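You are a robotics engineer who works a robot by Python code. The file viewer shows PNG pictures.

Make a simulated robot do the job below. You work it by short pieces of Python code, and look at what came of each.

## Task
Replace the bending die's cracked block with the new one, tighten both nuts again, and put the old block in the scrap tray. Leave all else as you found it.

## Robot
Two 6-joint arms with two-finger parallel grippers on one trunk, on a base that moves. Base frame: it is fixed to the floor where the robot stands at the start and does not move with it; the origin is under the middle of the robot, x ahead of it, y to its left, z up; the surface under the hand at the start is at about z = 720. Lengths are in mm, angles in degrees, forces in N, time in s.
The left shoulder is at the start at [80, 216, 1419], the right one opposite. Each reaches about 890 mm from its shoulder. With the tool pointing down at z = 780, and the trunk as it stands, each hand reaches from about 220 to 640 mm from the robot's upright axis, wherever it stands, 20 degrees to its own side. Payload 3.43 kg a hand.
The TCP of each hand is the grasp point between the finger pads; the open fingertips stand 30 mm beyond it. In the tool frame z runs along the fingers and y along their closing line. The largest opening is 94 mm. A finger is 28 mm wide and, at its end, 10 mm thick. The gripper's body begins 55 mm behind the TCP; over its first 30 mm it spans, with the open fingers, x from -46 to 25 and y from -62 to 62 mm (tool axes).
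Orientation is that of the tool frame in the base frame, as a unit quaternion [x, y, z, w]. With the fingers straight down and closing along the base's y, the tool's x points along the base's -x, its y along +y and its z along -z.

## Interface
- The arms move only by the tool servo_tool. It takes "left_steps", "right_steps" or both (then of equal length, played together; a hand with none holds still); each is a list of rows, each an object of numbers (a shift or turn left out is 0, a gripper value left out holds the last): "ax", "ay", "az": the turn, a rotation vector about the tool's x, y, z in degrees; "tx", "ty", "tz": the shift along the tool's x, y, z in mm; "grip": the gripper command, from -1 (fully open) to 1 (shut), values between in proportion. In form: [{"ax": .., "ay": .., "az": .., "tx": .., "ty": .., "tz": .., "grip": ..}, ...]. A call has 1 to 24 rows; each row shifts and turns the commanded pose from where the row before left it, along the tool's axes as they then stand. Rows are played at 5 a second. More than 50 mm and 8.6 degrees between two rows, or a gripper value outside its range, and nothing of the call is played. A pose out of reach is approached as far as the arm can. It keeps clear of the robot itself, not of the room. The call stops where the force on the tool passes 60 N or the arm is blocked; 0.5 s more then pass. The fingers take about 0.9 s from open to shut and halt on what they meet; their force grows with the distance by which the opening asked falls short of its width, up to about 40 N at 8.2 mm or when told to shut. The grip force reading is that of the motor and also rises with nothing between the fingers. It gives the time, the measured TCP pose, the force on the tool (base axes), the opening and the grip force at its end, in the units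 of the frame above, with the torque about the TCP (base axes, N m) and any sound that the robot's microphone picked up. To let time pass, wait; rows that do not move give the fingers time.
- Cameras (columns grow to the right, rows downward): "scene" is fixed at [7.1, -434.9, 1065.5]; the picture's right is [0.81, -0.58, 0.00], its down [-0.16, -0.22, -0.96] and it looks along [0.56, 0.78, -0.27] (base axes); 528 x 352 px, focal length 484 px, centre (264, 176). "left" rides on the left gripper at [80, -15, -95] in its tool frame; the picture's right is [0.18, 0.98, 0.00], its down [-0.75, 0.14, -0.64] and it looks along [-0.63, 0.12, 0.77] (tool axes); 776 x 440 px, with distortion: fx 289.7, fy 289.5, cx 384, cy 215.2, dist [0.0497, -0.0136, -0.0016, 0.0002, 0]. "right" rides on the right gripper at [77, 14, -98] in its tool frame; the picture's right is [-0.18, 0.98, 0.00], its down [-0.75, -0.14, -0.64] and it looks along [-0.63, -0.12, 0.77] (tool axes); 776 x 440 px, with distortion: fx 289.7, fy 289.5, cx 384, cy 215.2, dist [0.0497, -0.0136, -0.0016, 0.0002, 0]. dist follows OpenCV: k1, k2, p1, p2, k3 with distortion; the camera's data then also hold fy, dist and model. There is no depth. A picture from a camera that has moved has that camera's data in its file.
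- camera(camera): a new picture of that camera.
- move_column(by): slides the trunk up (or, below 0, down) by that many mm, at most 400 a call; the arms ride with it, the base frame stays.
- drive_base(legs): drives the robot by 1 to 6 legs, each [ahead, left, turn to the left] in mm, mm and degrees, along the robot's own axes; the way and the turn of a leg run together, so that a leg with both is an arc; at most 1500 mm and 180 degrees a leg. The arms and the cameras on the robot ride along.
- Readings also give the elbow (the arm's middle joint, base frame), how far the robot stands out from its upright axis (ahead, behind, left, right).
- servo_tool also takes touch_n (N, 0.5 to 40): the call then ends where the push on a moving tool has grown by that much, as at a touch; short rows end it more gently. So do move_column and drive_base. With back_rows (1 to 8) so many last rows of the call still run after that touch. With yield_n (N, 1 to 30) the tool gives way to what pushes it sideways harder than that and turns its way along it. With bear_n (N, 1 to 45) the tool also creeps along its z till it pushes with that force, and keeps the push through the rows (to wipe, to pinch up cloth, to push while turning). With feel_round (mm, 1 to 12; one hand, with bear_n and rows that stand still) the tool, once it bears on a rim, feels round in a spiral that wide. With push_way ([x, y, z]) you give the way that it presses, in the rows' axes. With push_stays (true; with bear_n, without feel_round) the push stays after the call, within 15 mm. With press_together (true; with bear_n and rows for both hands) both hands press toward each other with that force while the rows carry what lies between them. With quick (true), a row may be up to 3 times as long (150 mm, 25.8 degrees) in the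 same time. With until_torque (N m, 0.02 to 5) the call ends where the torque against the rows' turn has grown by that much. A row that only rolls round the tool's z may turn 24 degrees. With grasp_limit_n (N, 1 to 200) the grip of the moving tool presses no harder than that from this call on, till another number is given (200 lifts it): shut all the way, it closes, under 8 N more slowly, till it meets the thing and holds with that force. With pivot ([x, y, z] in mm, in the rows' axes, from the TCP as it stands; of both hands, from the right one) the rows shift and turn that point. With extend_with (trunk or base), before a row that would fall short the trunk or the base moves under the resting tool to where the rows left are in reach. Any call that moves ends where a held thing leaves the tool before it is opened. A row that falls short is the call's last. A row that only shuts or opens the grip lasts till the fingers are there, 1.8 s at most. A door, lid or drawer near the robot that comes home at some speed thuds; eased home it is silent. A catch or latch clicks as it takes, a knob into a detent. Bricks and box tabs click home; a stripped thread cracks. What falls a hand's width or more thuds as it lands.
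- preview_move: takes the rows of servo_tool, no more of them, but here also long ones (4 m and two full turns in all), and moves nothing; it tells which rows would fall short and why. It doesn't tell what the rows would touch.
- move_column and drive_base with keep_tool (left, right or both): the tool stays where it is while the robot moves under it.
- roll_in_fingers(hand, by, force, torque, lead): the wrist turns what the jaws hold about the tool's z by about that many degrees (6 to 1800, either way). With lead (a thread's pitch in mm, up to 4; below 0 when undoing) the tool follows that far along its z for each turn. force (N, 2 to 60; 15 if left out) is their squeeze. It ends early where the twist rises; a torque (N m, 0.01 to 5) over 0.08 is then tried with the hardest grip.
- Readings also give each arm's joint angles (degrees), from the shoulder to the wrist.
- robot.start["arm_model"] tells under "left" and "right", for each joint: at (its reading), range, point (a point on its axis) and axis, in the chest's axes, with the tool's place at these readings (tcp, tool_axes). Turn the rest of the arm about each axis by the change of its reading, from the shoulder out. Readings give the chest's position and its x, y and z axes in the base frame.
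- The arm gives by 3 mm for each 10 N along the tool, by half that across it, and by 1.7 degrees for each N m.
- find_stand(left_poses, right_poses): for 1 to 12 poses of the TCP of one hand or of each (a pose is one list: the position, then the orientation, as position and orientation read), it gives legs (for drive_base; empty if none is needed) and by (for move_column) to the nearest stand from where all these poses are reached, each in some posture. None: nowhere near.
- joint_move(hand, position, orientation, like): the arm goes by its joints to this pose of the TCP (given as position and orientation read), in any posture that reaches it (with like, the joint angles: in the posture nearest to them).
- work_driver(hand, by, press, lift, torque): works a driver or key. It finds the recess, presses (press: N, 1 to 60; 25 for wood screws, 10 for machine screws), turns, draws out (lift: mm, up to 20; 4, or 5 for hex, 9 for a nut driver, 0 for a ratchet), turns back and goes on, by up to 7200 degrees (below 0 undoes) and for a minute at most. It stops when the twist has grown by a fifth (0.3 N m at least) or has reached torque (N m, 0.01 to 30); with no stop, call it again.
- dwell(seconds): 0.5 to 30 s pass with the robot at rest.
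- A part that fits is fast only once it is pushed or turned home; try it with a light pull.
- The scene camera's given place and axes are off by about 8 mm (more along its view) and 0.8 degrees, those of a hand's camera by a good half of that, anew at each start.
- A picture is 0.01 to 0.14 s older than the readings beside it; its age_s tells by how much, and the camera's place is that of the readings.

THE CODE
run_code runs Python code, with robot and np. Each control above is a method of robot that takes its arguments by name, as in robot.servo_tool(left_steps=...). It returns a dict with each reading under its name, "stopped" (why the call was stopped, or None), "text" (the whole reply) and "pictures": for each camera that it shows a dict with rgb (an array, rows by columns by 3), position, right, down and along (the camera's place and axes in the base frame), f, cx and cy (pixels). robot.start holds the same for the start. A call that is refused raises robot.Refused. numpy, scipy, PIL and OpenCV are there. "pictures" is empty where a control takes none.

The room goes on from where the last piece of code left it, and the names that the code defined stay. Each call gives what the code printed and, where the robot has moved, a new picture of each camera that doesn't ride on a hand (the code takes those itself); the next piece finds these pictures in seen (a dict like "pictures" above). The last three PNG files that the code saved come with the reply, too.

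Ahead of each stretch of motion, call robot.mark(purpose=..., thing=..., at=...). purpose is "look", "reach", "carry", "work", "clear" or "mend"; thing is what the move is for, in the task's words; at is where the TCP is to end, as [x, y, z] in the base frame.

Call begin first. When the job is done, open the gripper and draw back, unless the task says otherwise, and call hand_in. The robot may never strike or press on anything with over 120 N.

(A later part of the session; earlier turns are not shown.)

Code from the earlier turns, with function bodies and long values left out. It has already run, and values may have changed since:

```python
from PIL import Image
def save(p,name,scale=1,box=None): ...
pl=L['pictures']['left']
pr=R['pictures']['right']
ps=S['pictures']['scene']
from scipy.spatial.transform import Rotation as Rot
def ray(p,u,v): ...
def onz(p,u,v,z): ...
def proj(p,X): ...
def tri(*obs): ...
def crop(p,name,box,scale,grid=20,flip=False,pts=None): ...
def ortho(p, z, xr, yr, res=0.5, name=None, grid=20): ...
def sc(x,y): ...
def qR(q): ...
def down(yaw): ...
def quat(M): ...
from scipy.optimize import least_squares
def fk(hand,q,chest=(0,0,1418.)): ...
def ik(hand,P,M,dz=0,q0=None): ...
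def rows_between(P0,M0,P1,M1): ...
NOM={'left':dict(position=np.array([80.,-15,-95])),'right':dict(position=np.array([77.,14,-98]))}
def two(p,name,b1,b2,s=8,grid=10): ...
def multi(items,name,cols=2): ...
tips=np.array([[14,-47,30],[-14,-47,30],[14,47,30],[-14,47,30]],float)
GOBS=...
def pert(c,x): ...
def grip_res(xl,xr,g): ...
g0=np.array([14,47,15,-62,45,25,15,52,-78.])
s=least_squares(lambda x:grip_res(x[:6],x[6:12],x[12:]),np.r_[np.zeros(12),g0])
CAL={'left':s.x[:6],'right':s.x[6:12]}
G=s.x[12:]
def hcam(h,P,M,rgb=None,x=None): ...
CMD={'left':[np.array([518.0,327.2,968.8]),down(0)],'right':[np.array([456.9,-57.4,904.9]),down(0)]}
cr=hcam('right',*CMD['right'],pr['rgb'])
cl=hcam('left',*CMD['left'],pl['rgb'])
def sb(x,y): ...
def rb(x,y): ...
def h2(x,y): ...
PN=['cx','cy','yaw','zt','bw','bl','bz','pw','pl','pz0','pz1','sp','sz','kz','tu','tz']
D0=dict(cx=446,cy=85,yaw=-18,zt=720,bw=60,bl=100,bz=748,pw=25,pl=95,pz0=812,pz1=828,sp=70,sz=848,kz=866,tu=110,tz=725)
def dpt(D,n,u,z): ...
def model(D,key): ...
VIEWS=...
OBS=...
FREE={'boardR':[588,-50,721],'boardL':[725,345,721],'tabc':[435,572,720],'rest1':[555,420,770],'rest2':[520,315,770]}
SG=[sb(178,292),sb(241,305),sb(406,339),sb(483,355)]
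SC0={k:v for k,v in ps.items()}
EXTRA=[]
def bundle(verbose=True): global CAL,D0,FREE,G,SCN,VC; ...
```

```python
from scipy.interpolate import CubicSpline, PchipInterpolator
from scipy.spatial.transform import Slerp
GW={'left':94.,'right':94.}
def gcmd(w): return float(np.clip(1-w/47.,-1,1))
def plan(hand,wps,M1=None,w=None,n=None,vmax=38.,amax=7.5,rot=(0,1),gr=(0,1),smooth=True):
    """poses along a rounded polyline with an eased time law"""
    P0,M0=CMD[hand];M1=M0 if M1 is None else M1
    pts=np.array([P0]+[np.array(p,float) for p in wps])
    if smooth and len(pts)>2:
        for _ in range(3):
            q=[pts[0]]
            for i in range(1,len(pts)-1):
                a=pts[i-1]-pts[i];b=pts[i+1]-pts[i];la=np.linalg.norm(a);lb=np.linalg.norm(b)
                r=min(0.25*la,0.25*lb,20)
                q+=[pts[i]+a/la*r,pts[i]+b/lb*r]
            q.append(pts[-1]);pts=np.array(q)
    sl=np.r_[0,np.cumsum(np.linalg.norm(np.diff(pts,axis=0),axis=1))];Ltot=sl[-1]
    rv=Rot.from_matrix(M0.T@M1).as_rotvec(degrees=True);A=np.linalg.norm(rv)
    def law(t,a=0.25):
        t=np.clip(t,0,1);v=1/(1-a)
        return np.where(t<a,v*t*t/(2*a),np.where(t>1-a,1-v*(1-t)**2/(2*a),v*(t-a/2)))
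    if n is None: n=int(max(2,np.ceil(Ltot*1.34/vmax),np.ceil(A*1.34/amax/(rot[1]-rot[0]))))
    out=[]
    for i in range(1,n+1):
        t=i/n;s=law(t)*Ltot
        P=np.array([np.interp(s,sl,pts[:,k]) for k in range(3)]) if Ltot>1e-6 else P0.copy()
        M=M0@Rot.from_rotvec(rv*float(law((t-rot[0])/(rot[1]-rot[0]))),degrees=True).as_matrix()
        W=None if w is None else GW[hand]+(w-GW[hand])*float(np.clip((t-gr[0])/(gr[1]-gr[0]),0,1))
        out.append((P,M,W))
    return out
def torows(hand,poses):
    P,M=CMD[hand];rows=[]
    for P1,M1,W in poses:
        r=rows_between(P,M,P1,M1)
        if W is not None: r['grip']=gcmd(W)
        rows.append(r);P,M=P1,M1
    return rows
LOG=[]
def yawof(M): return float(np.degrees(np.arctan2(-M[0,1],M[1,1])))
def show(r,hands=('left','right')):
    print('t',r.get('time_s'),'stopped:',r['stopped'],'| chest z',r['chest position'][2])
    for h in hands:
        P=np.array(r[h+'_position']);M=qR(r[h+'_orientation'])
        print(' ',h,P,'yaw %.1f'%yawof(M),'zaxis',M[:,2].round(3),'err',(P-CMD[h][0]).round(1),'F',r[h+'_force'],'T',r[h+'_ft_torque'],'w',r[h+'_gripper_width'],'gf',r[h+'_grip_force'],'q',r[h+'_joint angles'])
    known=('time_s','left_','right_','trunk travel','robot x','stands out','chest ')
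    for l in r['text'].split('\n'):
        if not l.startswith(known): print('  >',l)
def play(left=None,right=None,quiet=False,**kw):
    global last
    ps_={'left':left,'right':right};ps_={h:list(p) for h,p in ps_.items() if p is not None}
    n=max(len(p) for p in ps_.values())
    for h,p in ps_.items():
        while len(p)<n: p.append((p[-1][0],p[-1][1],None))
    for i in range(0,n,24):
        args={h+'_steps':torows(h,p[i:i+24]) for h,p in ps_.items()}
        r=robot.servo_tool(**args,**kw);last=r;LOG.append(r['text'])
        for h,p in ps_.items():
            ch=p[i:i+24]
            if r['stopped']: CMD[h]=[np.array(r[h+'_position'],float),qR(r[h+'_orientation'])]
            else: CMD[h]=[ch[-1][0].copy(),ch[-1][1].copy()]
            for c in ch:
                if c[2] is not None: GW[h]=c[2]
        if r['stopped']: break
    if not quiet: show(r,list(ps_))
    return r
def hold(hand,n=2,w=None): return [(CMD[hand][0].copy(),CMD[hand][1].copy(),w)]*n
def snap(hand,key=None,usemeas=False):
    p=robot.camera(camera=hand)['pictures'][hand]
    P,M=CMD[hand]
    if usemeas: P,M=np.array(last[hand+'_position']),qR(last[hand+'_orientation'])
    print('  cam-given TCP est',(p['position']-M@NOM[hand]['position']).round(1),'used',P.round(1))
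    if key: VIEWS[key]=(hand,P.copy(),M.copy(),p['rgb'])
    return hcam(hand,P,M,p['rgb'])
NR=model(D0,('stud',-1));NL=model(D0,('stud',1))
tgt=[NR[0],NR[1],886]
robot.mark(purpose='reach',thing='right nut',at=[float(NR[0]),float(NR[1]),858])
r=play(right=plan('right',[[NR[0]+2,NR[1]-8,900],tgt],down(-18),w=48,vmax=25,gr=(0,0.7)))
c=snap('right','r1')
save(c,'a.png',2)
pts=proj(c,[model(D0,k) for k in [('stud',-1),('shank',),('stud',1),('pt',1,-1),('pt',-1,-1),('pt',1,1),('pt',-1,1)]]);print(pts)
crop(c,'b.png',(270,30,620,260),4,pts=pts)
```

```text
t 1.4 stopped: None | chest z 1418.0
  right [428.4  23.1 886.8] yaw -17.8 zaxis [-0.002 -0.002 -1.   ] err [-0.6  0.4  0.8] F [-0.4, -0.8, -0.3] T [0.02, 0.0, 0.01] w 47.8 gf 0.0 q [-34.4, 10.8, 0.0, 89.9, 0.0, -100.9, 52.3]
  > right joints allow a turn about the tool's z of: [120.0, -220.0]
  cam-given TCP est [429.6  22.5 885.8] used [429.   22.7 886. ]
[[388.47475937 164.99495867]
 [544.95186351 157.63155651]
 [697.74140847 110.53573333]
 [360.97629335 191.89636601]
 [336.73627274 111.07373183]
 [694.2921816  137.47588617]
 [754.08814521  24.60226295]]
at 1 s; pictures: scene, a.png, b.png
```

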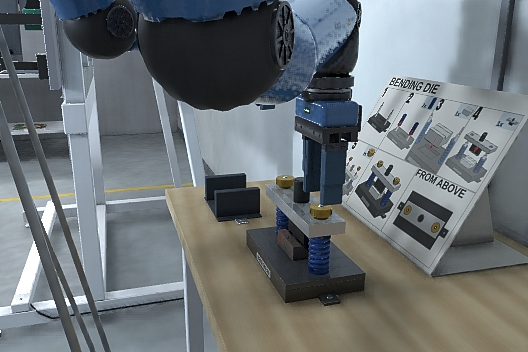

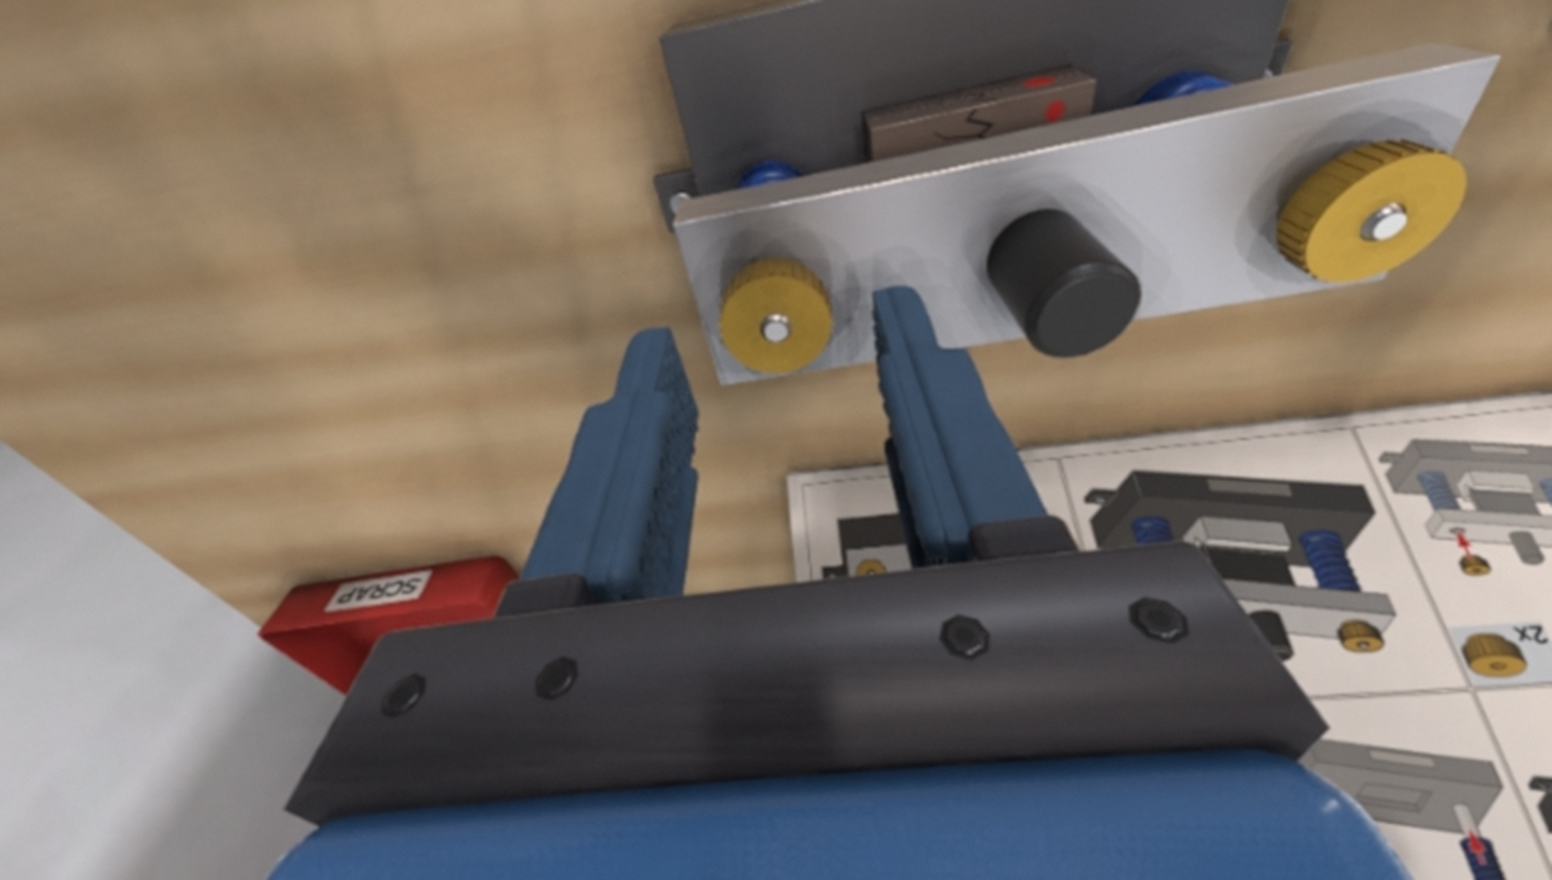

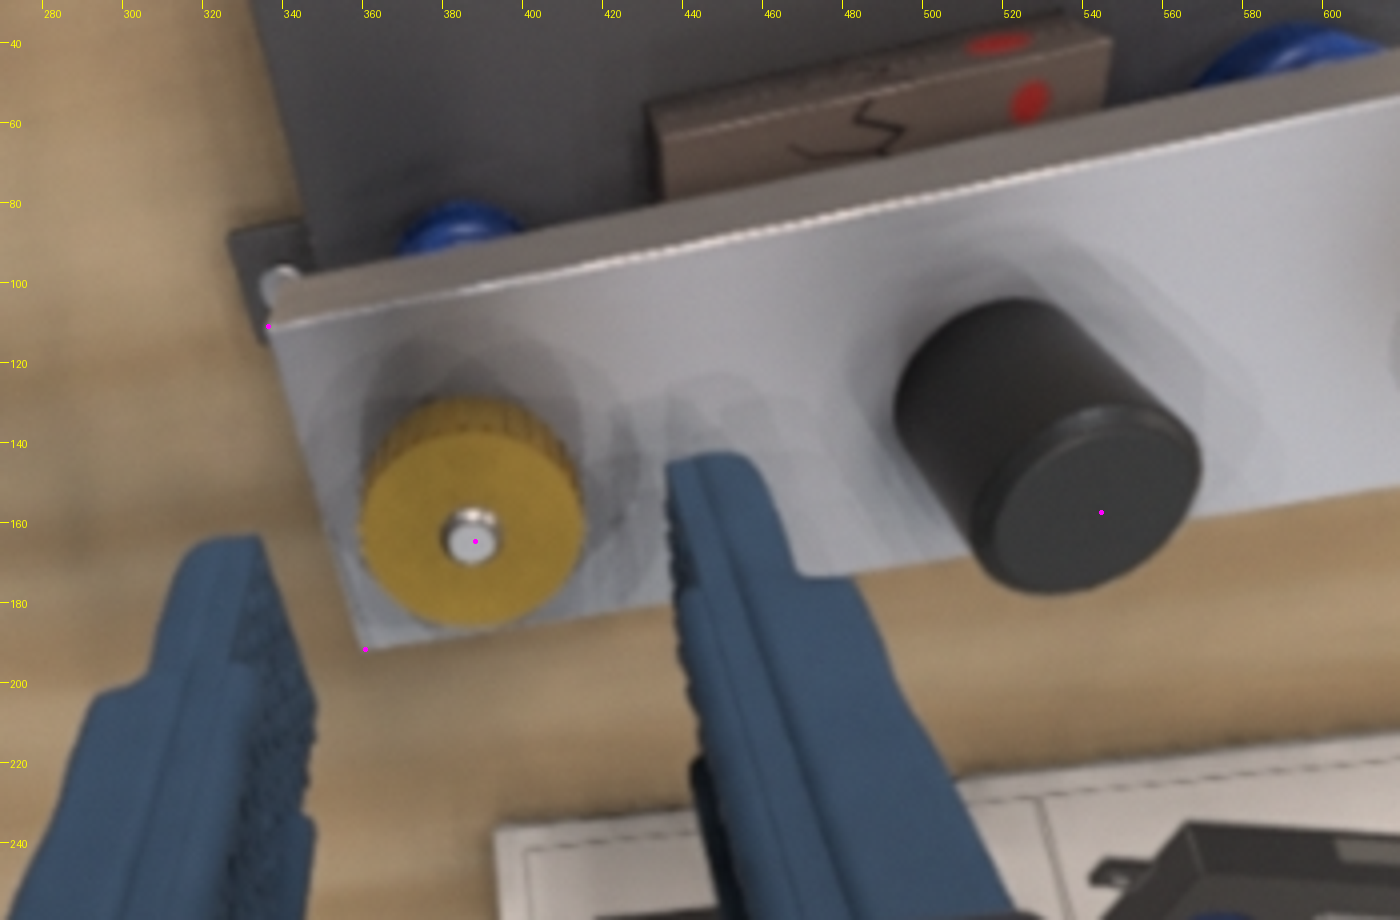

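```python
def q1(x,y): return (270+x/4-.5,30+y/4-.5)
OBS+=[('r1',('stud',-1),q1(471,543)),('r1',('shank',),q1(1091,507)),('r1',('stud',1),h2(1387,223)),('r1',('pt',1,-1),q1(365,649)),('r1',('pt',-1,-1),q1(270,329)),('r1',('pt',-1,1),h2(1500,56)),('r1',('pb',-1,1),h2(1436,44)),('r1',('pb',-1,-1),q1(281,284)),('r1',('bt',-1,-1),h2(661,38)),('r1',('bt',1,1),h2(1384,279)),('r1','boardR',q1(492,828)),
 ('r1','blkA',q1(663,140)),('s','blkA',sc(722,608)),('r1','blkB',q1(1112,41)),('s','blkB',sc(615,490)),('r1','blkA0',q1(646,104)),('s','blkA0',sc(722,705)),
 ('r1','tray1',h2(259,633)),('r0','tray1',h2(105,437))]
FREE.update(blkA=[420,65,765],blkB=[440,125,765],blkA0=[420,65,745],tray1=[510,-430,760])
bundle()
def todie(X):
    a=np.radians(D0['yaw']);d=np.array(X)-[D0['cx'],D0['cy'],0];return np.array([d[0]*np.cos(a)+d[1]*np.sin(a),-d[0]*np.sin(a)+d[1]*np.cos(a),d[2]]).round(1)
for k in('blkA','blkB','blkA0'):print(k,todie(FREE[k]))
c=VC['r1']
print('nut edges',[todie(onz(c,*q1(*p),841.5)) for p in((359,530),(585,530),(472,431),(474,626))])
print('shank edges',[todie(onz(c,*q1(*p),859)) for p in((969,525),(1202,468),(1045,595),(1112,404))])
s1=seen['scene'];crop(s1,'a.png',(330,70,528,290),6,grid=0);crop(s1,'b.png',(260,150,360,250),11,grid=10)
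```

```text
L [-7.32  0.27 -5.86  0.19  0.21 -0.4 ] R [ 2.53 -1.62  3.97 -0.01 -0.32  0.17] S [-1.1  -6.54 -0.45 -0.53  0.09  0.36]
G [ 13.7  47.4  23.4 -62.7  39.5  21.7  23.   47.1 -72.9]
{'cx': (451.1, 0.7), 'cy': (91.0, 0.4), 'yaw': (-18.0, 0.1), 'zt': (719.4, 1.3), 'bw': (59.5, 0.3), 'bl': (99.7, 0.4), 'bz': (745.7, 1.3), 'pw': (26.7, 0.2), 'pl': (94.9, 0.3), 'pz0': (808.3, 1.1), 'pz1': (825.2, 1.1), 'sp': (72.0, 0.3), 'sz': (842.8, 1.1), 'kz': (860.3, 1.1), 'tu': (111.8, 0.7), 'tz': (724.4, 1.5)}
{'boardR': [586.4, -53.2, 720.5], 'boardL': [727.4, 341.8, 723.0], 'tabc': [440.7, 574.1, 719.3], 'rest1': [562.8, 421.2, 774.1], 'rest2': [525.7, 309.8, 775.3], 'blkA': [416.6, 65.4, 768.5], 'blkB': [438.3, 131.6, 767.4], 'blkA0': [416.2, 65.4, 746.2], 'tray1': [517.1, -431.5, 754.5]}
views {'r0': [0.02, -0.06, -0.56, 0.07, -0.07, -0.08], 'l0': [0.07, -0.19, 0.1, 0.01, -0.0, 0.0], 'r1': [-0.08, 0.3, 0.44, -0.03, 0.09, 0.09]}
big [('r1', ('shank',), [0.4, 2.2]), ('r1', ('bt', 1, 1), [-128.5, -10.7])] rms 8.976189768305838
studs [428.9  22.5 842.8] [473.4 159.5 842.8]
blkA [-24.9 -35.  768.5]
blkB [-24.7  34.7 767.4]
blkA0 [-25.3 -35.1 746.2]
nut edges [array([ -3.7, -87.1, 841.5]), array([  2. , -57. , 841.5]), array([-14.9, -69.5, 841.5]), array([ 14.6, -74.5, 841.5])]
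shank edges [array([-3.00e-01, -1.30e+01,  8.59e+02]), array([ -2.7,  11.6, 859. ]), array([ 11.5,  -3.1, 859. ]), array([-1.26e+01,  5.00e-01,  8.59e+02])]
at 1 s; pictures: a.png, b.png
```

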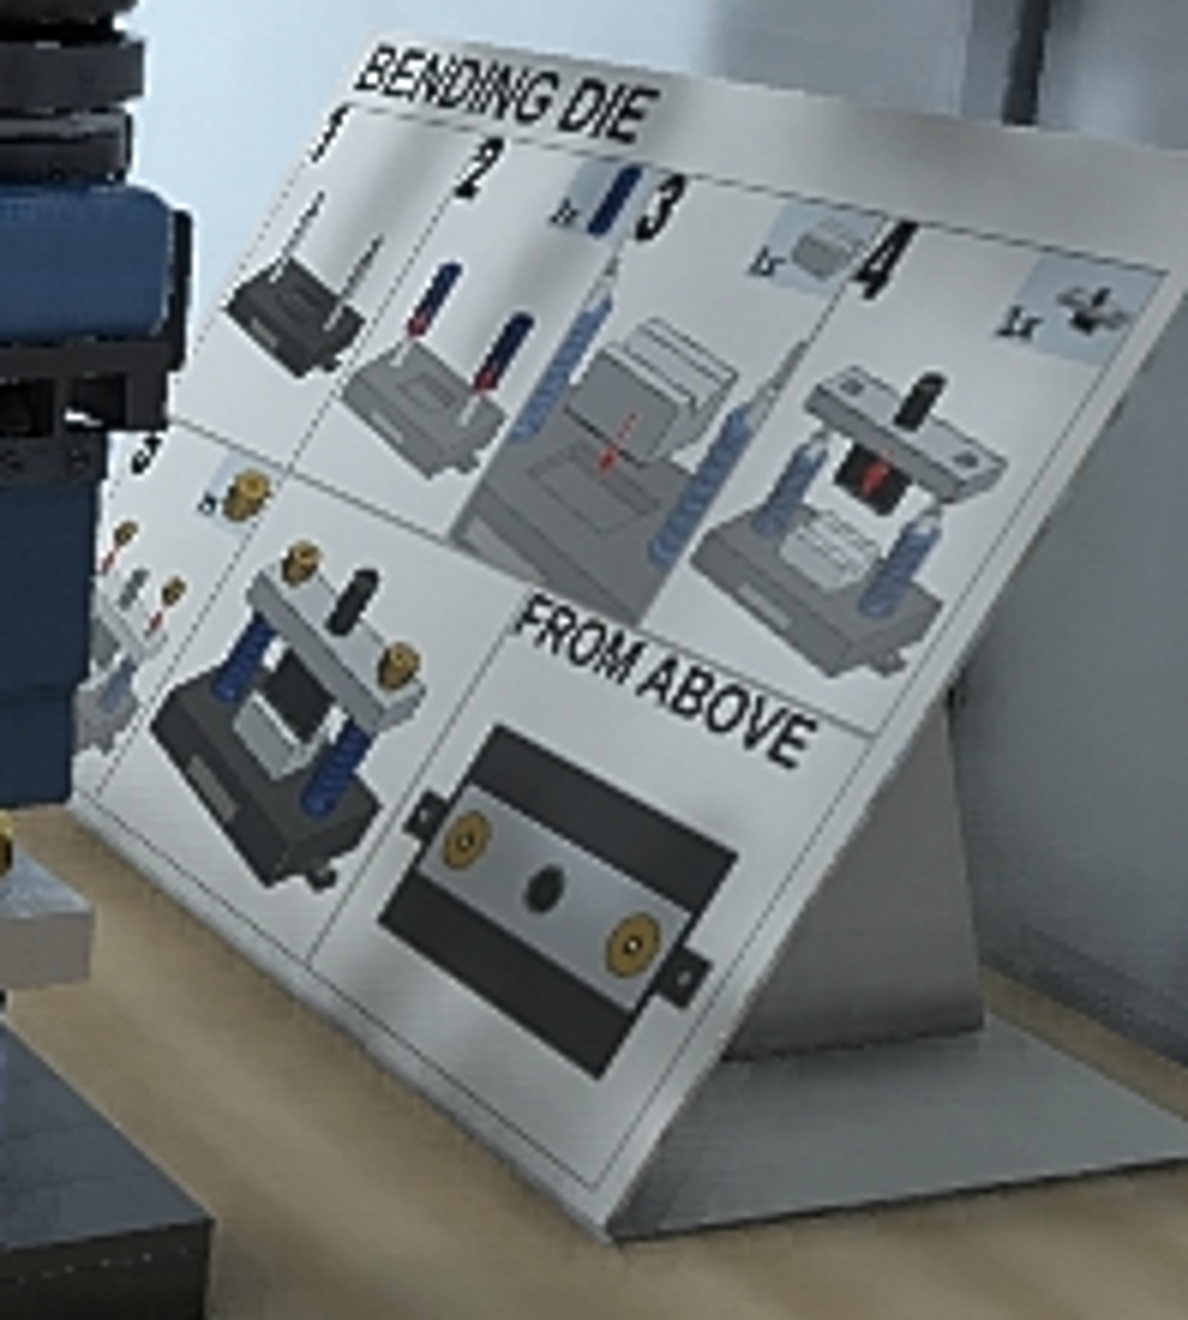

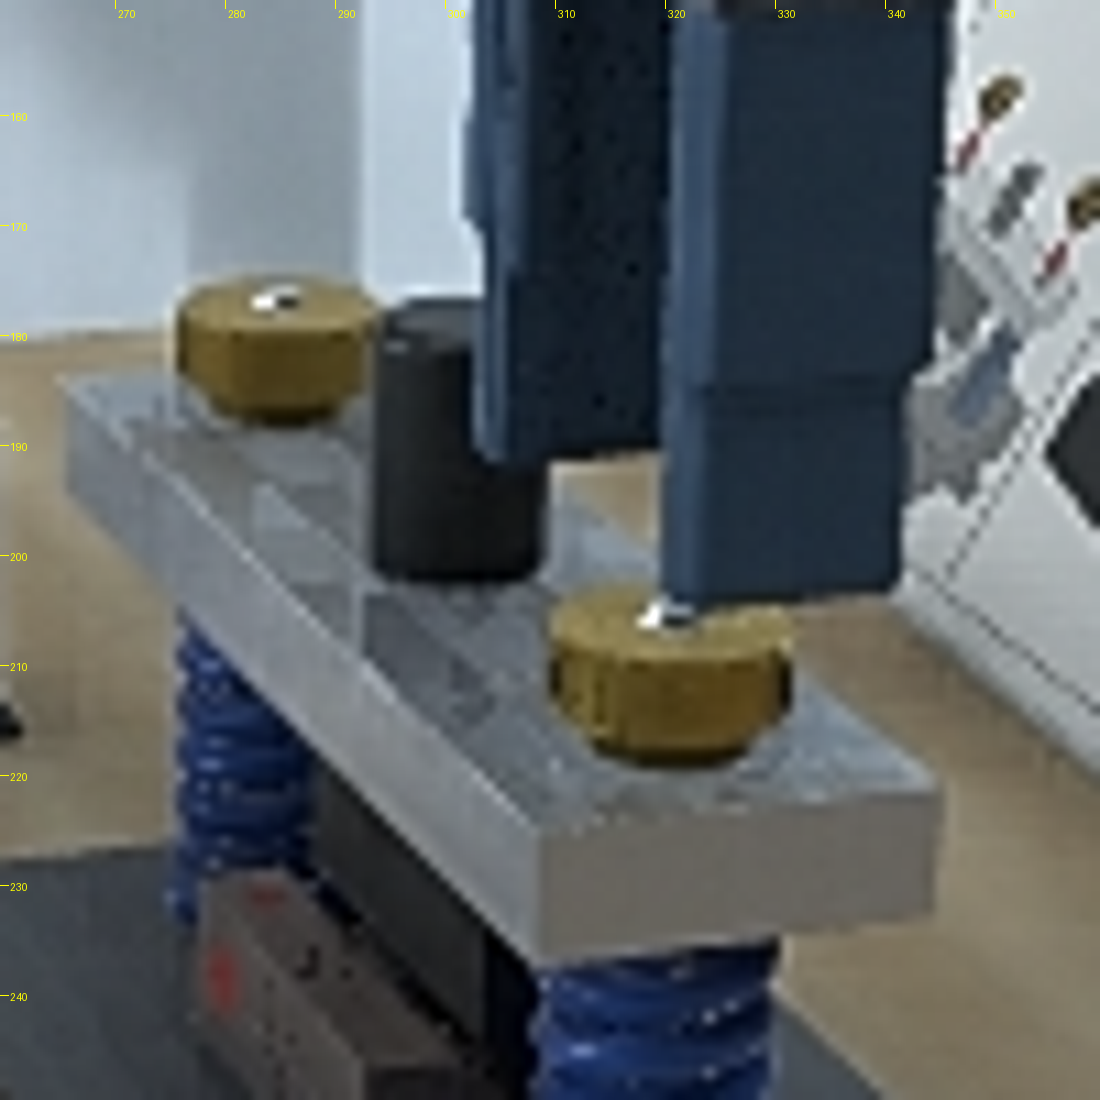

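```python
OBS=[o for o in OBS if not(o[0]=='r1' and o[1] in(('bt',1,1),('shank',)))]+[('r1',('pt',1,1),h2(1384,279))]
bundle()
NR=model(D0,('stud',-1));NL=model(D0,('stud',1))
p=plan('right',[[NR[0],NR[1],858.5]],w=40,n=4)
r=play(right=p)
c=snap('right','r2');crop(c,'a.png',(290,120,490,260),7,pts=proj(c,[NR]))
r=play(right=hold('right',1,w=0)+hold('right',3),grasp_limit_n=20)
c=snap('right');crop(c,'b.png',(290,120,490,260),7,pts=proj(c,[NR]))
```

```text
L [-7.22  0.26 -5.83  0.19  0.17 -0.41] R [ 2.66 -1.62  4.04 -0.01 -0.38  0.17] S [-1.48 -6.66 -0.18 -0.56  0.07  0.35]
G [ 13.7  47.4  23.5 -62.7  39.5  21.7  23.1  47.1 -72.9]
{'cx': (451.2, 0.7), 'cy': (91.0, 0.4), 'yaw': (-18.0, 0.1), 'zt': (719.2, 1.3), 'bw': (59.5, 0.3), 'bl': (99.5, 0.4), 'bz': (745.2, 1.2), 'pw': (26.7, 0.1), 'pl': (94.9, 0.3), 'pz0': (808.3, 1.1), 'pz1': (825.3, 1.1), 'sp': (72.0, 0.3), 'sz': (842.8, 1.1), 'kz': (860.7, 1.1), 'tu': (111.8, 0.7), 'tz': (724.4, 1.5)}
{'boardR': [586.6, -53.3, 720.5], 'boardL': [727.6, 341.8, 723.0], 'tabc': [440.7, 574.1, 719.1], 'rest1': [562.8, 421.2, 774.0], 'rest2': [525.8, 309.8, 775.3], 'blkA': [416.8, 65.5, 768.4], 'blkB': [438.6, 131.7, 767.2], 'blkA0': [416.5, 65.5, 746.1], 'tray1': [518.4, -434.7, 752.8]}
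views {'r0': [0.08, -0.04, -0.4, 0.04, -0.03, -0.09], 'l0': [0.08, -0.2, 0.08, 0.0, 0.0, 0.01], 'r1': [-0.15, 0.29, 0.32, 0.0, 0.01, 0.09]}
big [] rms 0.5374454984683105
studs [429.   22.5 842.8] [473.4 159.5 842.8]
t 3.0 stopped: None | chest z 1418.0
  right [428.8  24.  859.9] yaw -17.8 zaxis [-0.005 -0.003 -1.   ] err [-0.2  1.5  1.4] F [0.3, 0.3, -0.8] T [-0.01, 0.01, 0.05] w 44.4 gf 0.0 q [-34.3, 10.8, 0.0, 84.9, 0.0, -95.9, 52.2]
  > right joints allow a turn about the tool's z of: [120.0, -220.0]
  cam-given TCP est [430.1  23.5 858. ] used [429.   22.5 858.5]
t 4.5 stopped: None | chest z 1418.0
  right [428.9  23.7 860. ] yaw -17.8 zaxis [ 0.     0.002 -1.   ] err [-0.1  1.2  1.5] F [1.7, -1.7, 1.2] T [-0.05, 0.03, 0.03] w 29.4 gf 17.5 q [-34.3, 10.6, 0.0, 85.2, 0.0, -95.7, 52.2]
  > right joints allow a turn about the tool's z of: [120.0, -220.0]
  cam-given TCP est [430.5  22.1 859.1] used [429.   22.5 858.5]
at 5 s; pictures: scene, a.png, b.png
```

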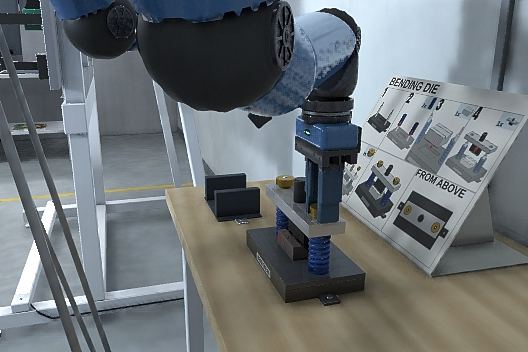

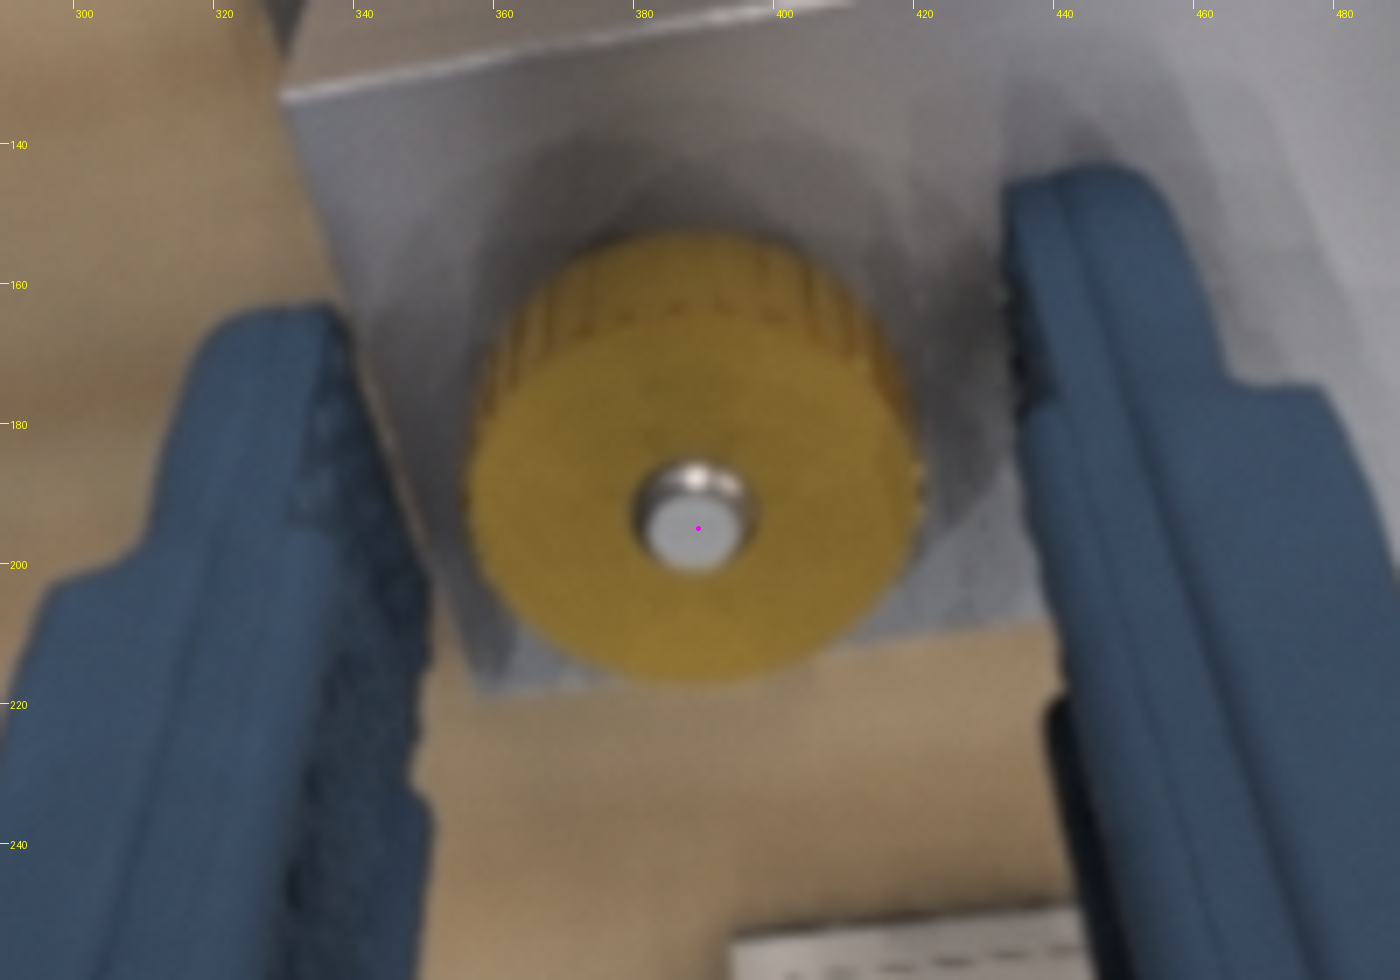

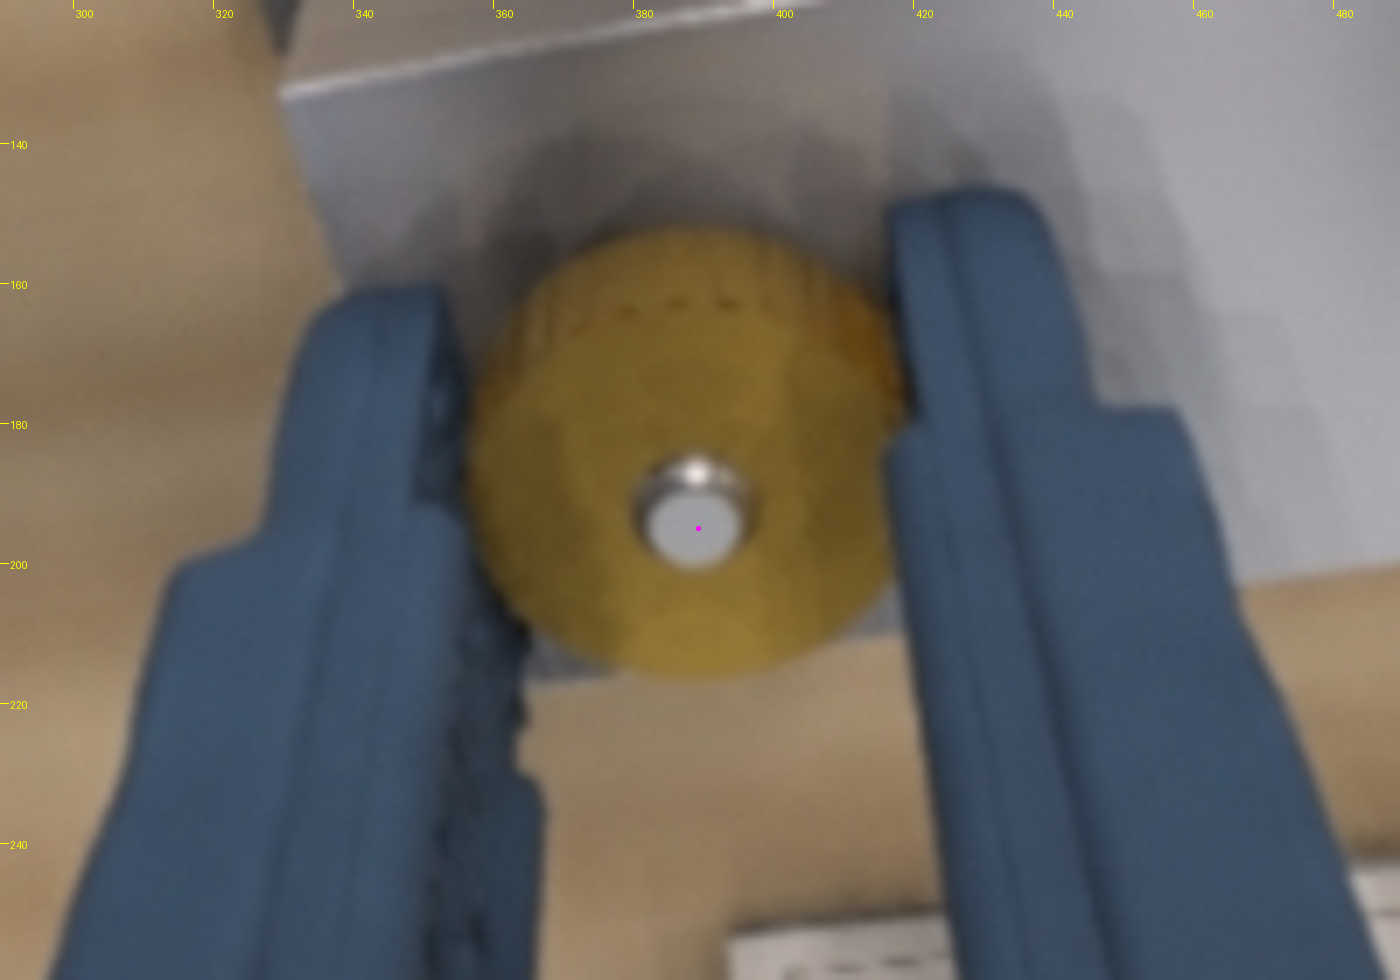

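```python
def resync(h,r,keepxy=True,Mref=None):
    P=np.array(r[h+'_position'],float);M=qR(r[h+'_orientation'])
    CMD[h]=[P,M]
robot.mark(purpose='work',thing='right nut',at=[429,22.5,860])
r=play(right=hold('right',1,w=0),grasp_limit_n=200,quiet=True)
r=robot.roll_in_fingers(hand='right',by=-360,force=30,torque=1.0,lead=-1.25);last=r
show(r,['right'])
c=snap('right',usemeas=True);crop(c,'a.png',(290,120,490,260),7,pts=proj(c,[NR]))
s2=robot.camera(camera='scene')['pictures']['scene'];crop(s2,'b.png',(260,150,360,250),11,grid=10)
```

```text
t 28.4 stopped: None | chest z 1418.0
  right [427.7  23.5 859.7] yaw 161.8 zaxis [ 0.002  0.002 -1.   ] err [-1.3  1.   1.2] F [0.0, -0.1, 0.0] T [0.02, 0.0, -0.02] w 45.3 gf 0.0 q [-34.5, 10.4, 0.0, 85.6, -0.1, -95.9, -127.3]
  > fingers rolled: -360.0
  > strokes: 3
  cam-given TCP est [429.8  21.9 859.1] used [427.7  23.5 859.7]
at 28 s; pictures: scene, a.png, b.png
```

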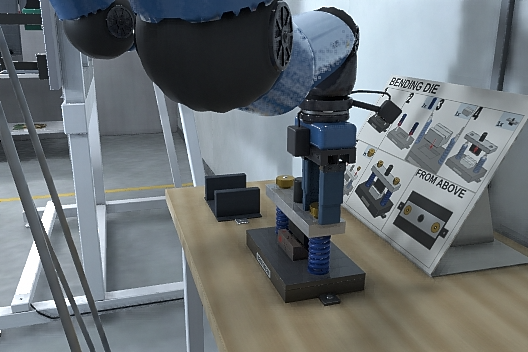

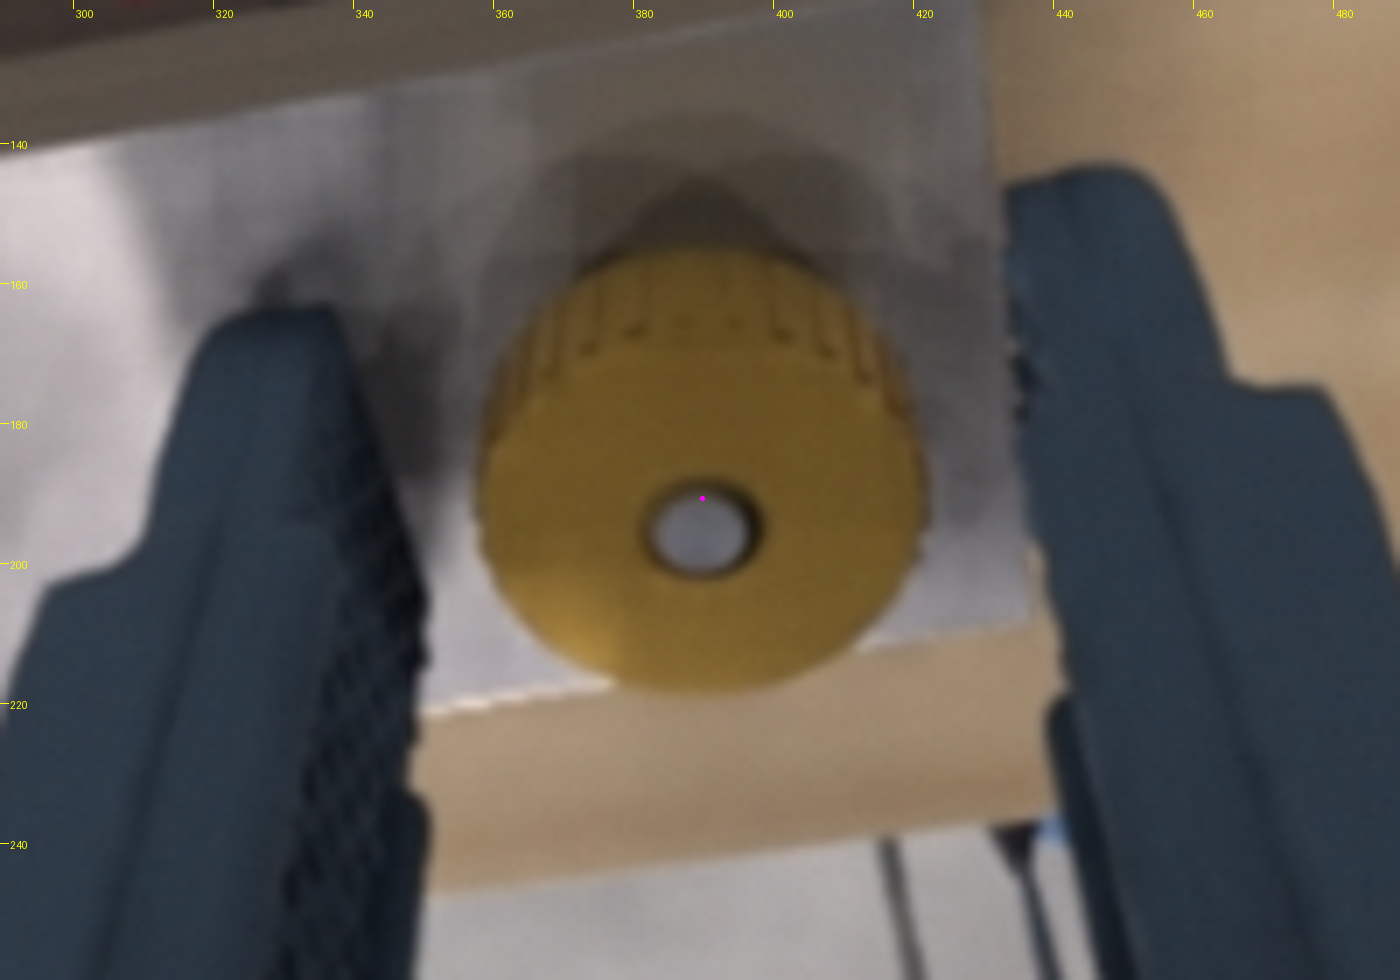

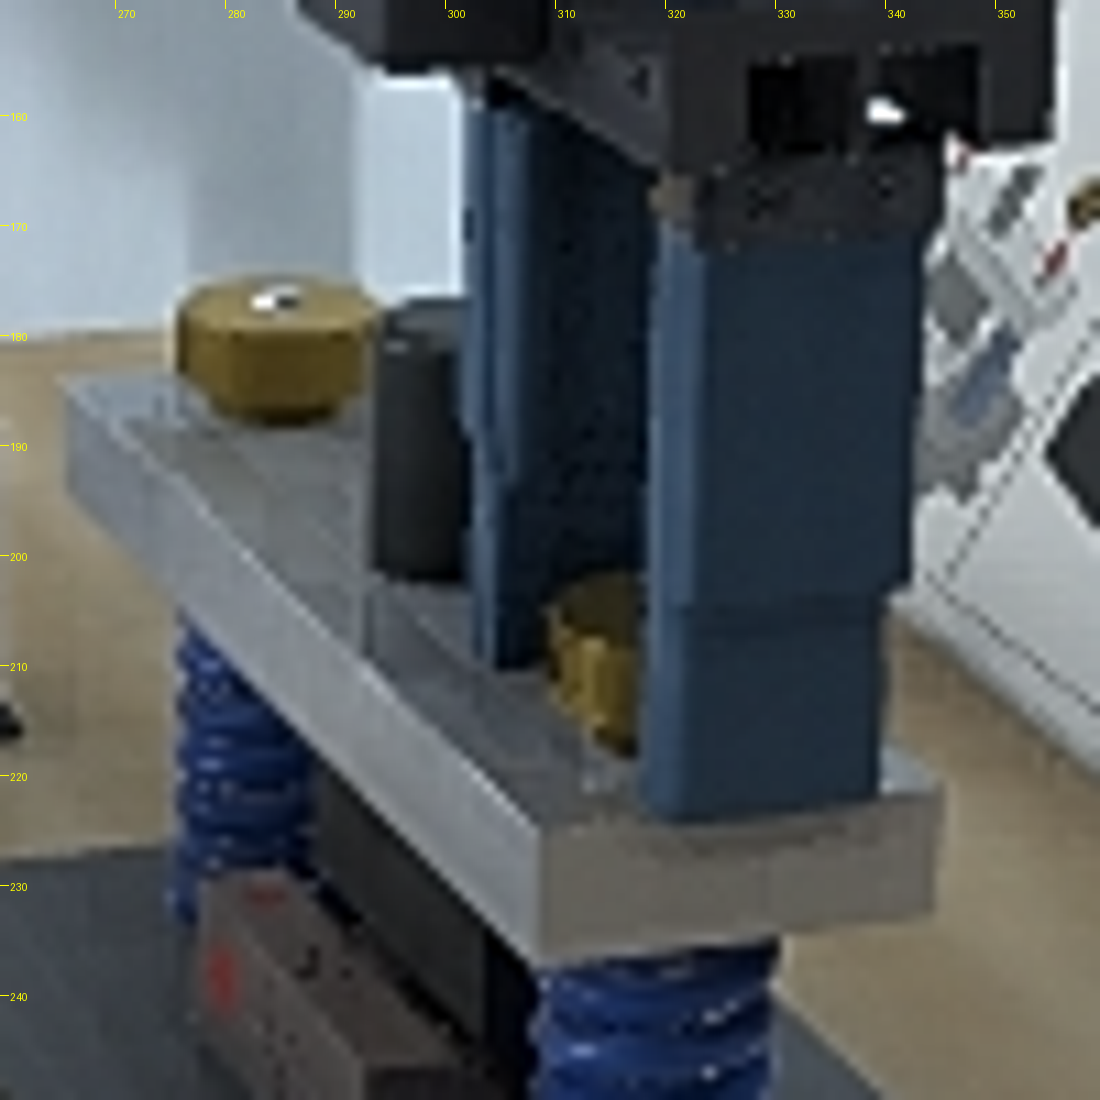

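```python
import time
t0=time.time()
r=robot.roll_in_fingers(hand='right',by=-1440,force=20,torque=0.6,lead=-1.25);last=r
show(r,['right']);print(time.time()-t0)
c=snap('right',usemeas=True);crop(c,'a.png',(290,120,490,260),7,pts=proj(c,[NR]))
s2=robot.camera(camera='scene')['pictures']['scene'];crop(s2,'b.png',(260,150,360,250),11,grid=10)
```

```text
t 98.8 stopped: None | chest z 1418.0
  right [427.3  23.5 863.4] yaw -178.9 zaxis [-0.008 -0.    -1.   ] err [-1.7  1.   4.9] F [0.8, 0.5, -0.5] T [0.01, 0.01, 0.0] w 45.6 gf 0.1 q [-34.3, 10.7, 0.0, 85.8, 0.3, -96.9, -146.9]
  > fingers rolled: -920.0
  > strokes: 6
68.96128416061401
  cam-given TCP est [429.6  22.3 861.5] used [427.3  23.5 863.4]
at 99 s; pictures: scene, a.png, b.png
```

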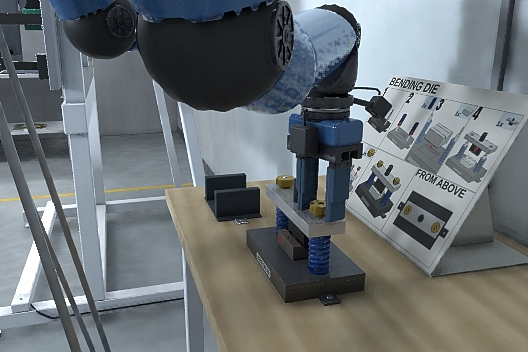

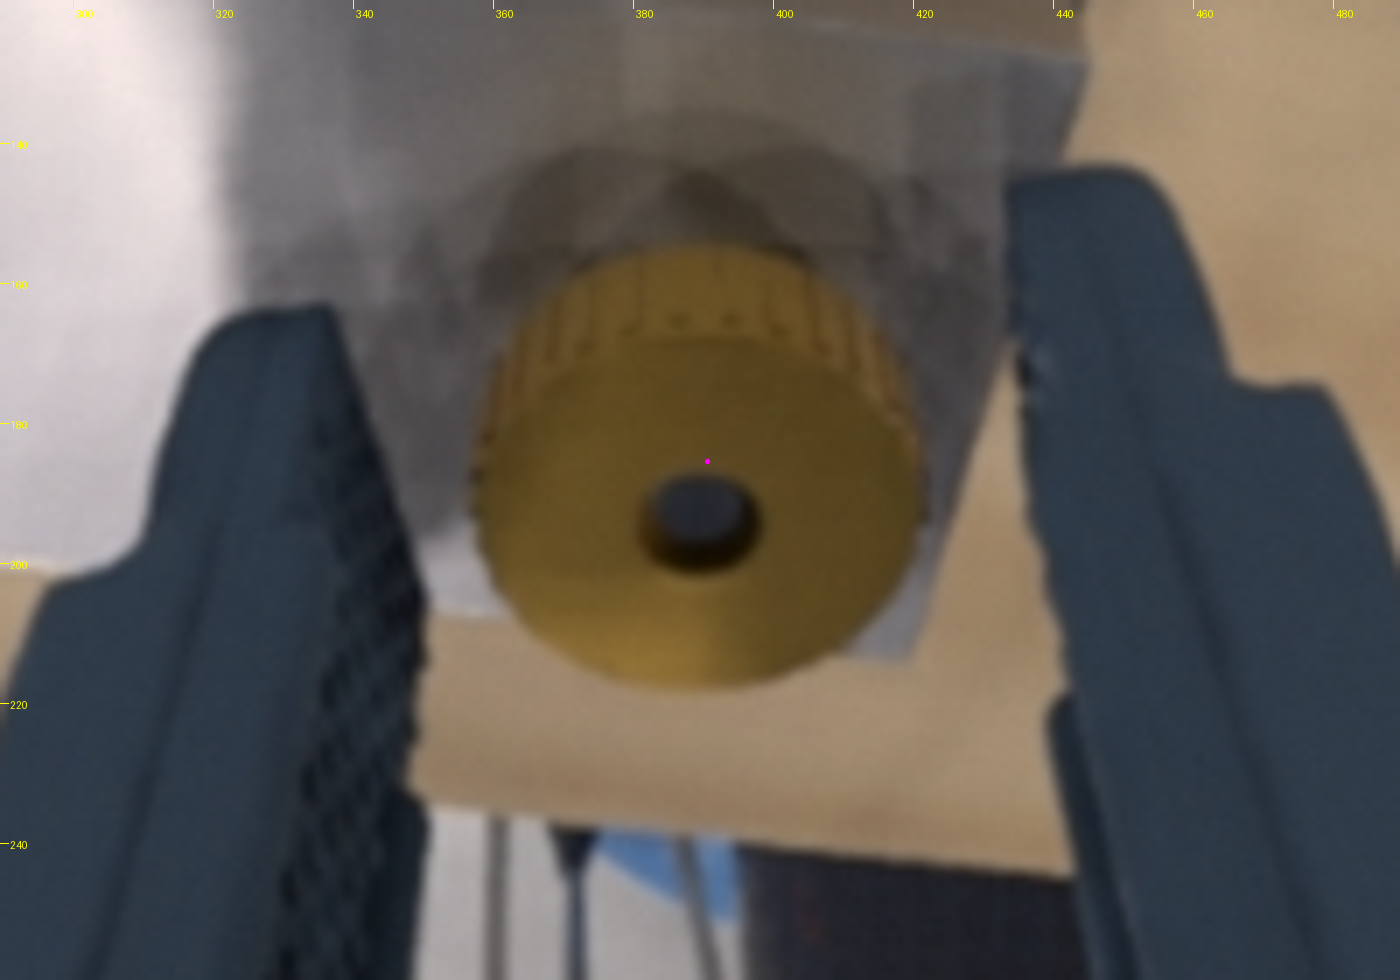

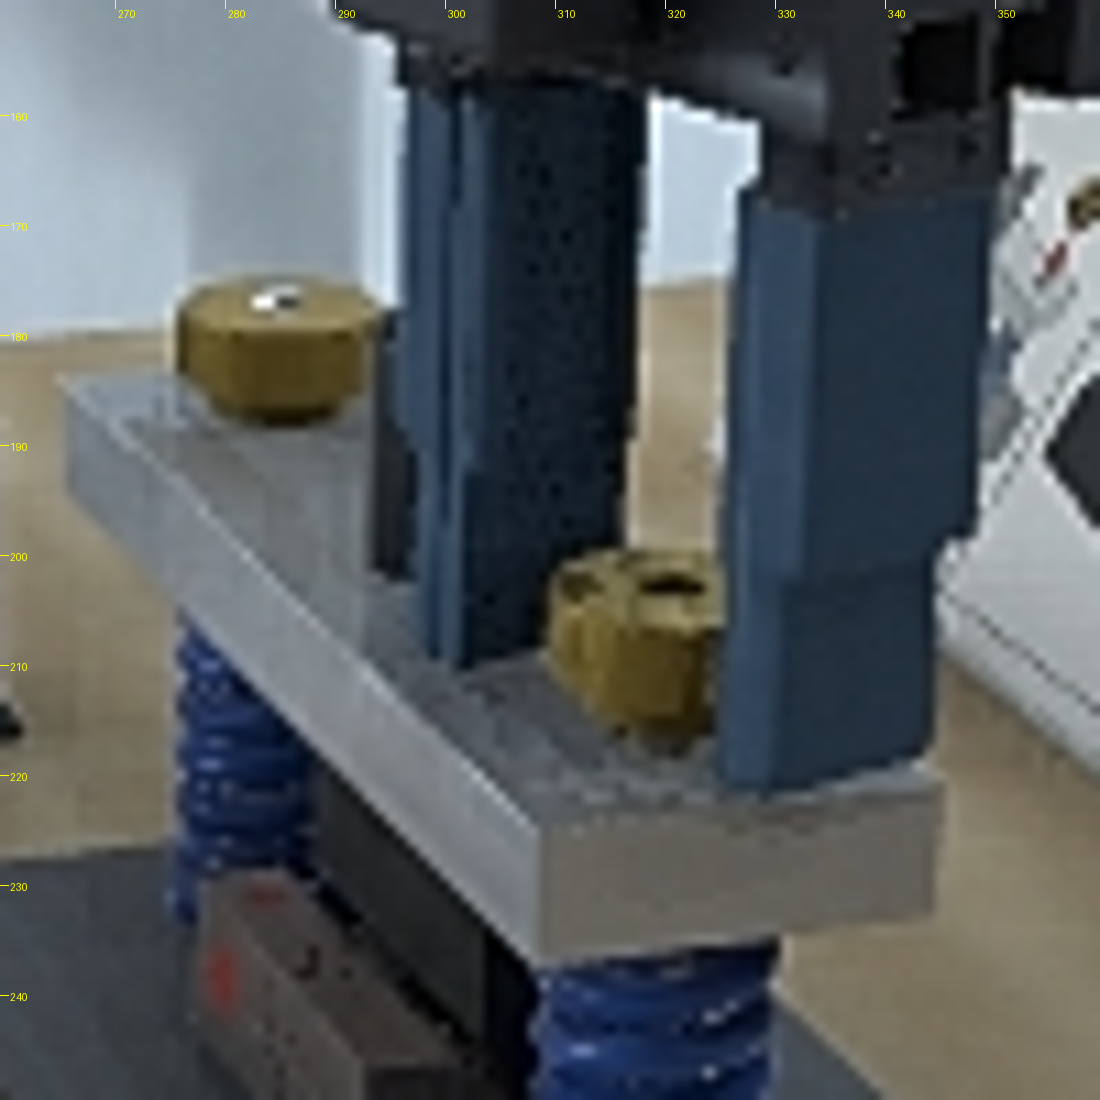

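```python
tot=1280
r=robot.roll_in_fingers(hand='right',by=-1080,force=20,lead=-1.25);last=r;tot+=-r['fingers rolled']
show(r,['right']);print(tot)
c=snap('right',usemeas=True);crop(c,'a.png',(290,120,490,260),7,pts=proj(c,[NR]))
s2=robot.camera(camera='scene')['pictures']['scene'];crop(s2,'b.png',(260,150,360,250),11,grid=10)
```

```text
t 129.0 stopped: it has come off its thread and is still held | chest z 1418.0
  right [429.   23.5 869.4] yaw -178.9 zaxis [-0.006 -0.    -1.   ] err [-0.   1.  10.9] F [1.3, -1.7, -0.6] T [-0.1, -0.03, -0.01] w 29.1 gf 19.2 q [-34.4, 10.7, 0.0, 86.9, 0.1, -97.8, -146.8]
  > fingers rolled: -360.0
  > strokes: 3
  > stopped: it has come off its thread and is still held
1640.0
  cam-given TCP est [429.5  22.9 868. ] used [429.   23.5 869.4]
at 129 s; pictures: scene, a.png, b.png
```

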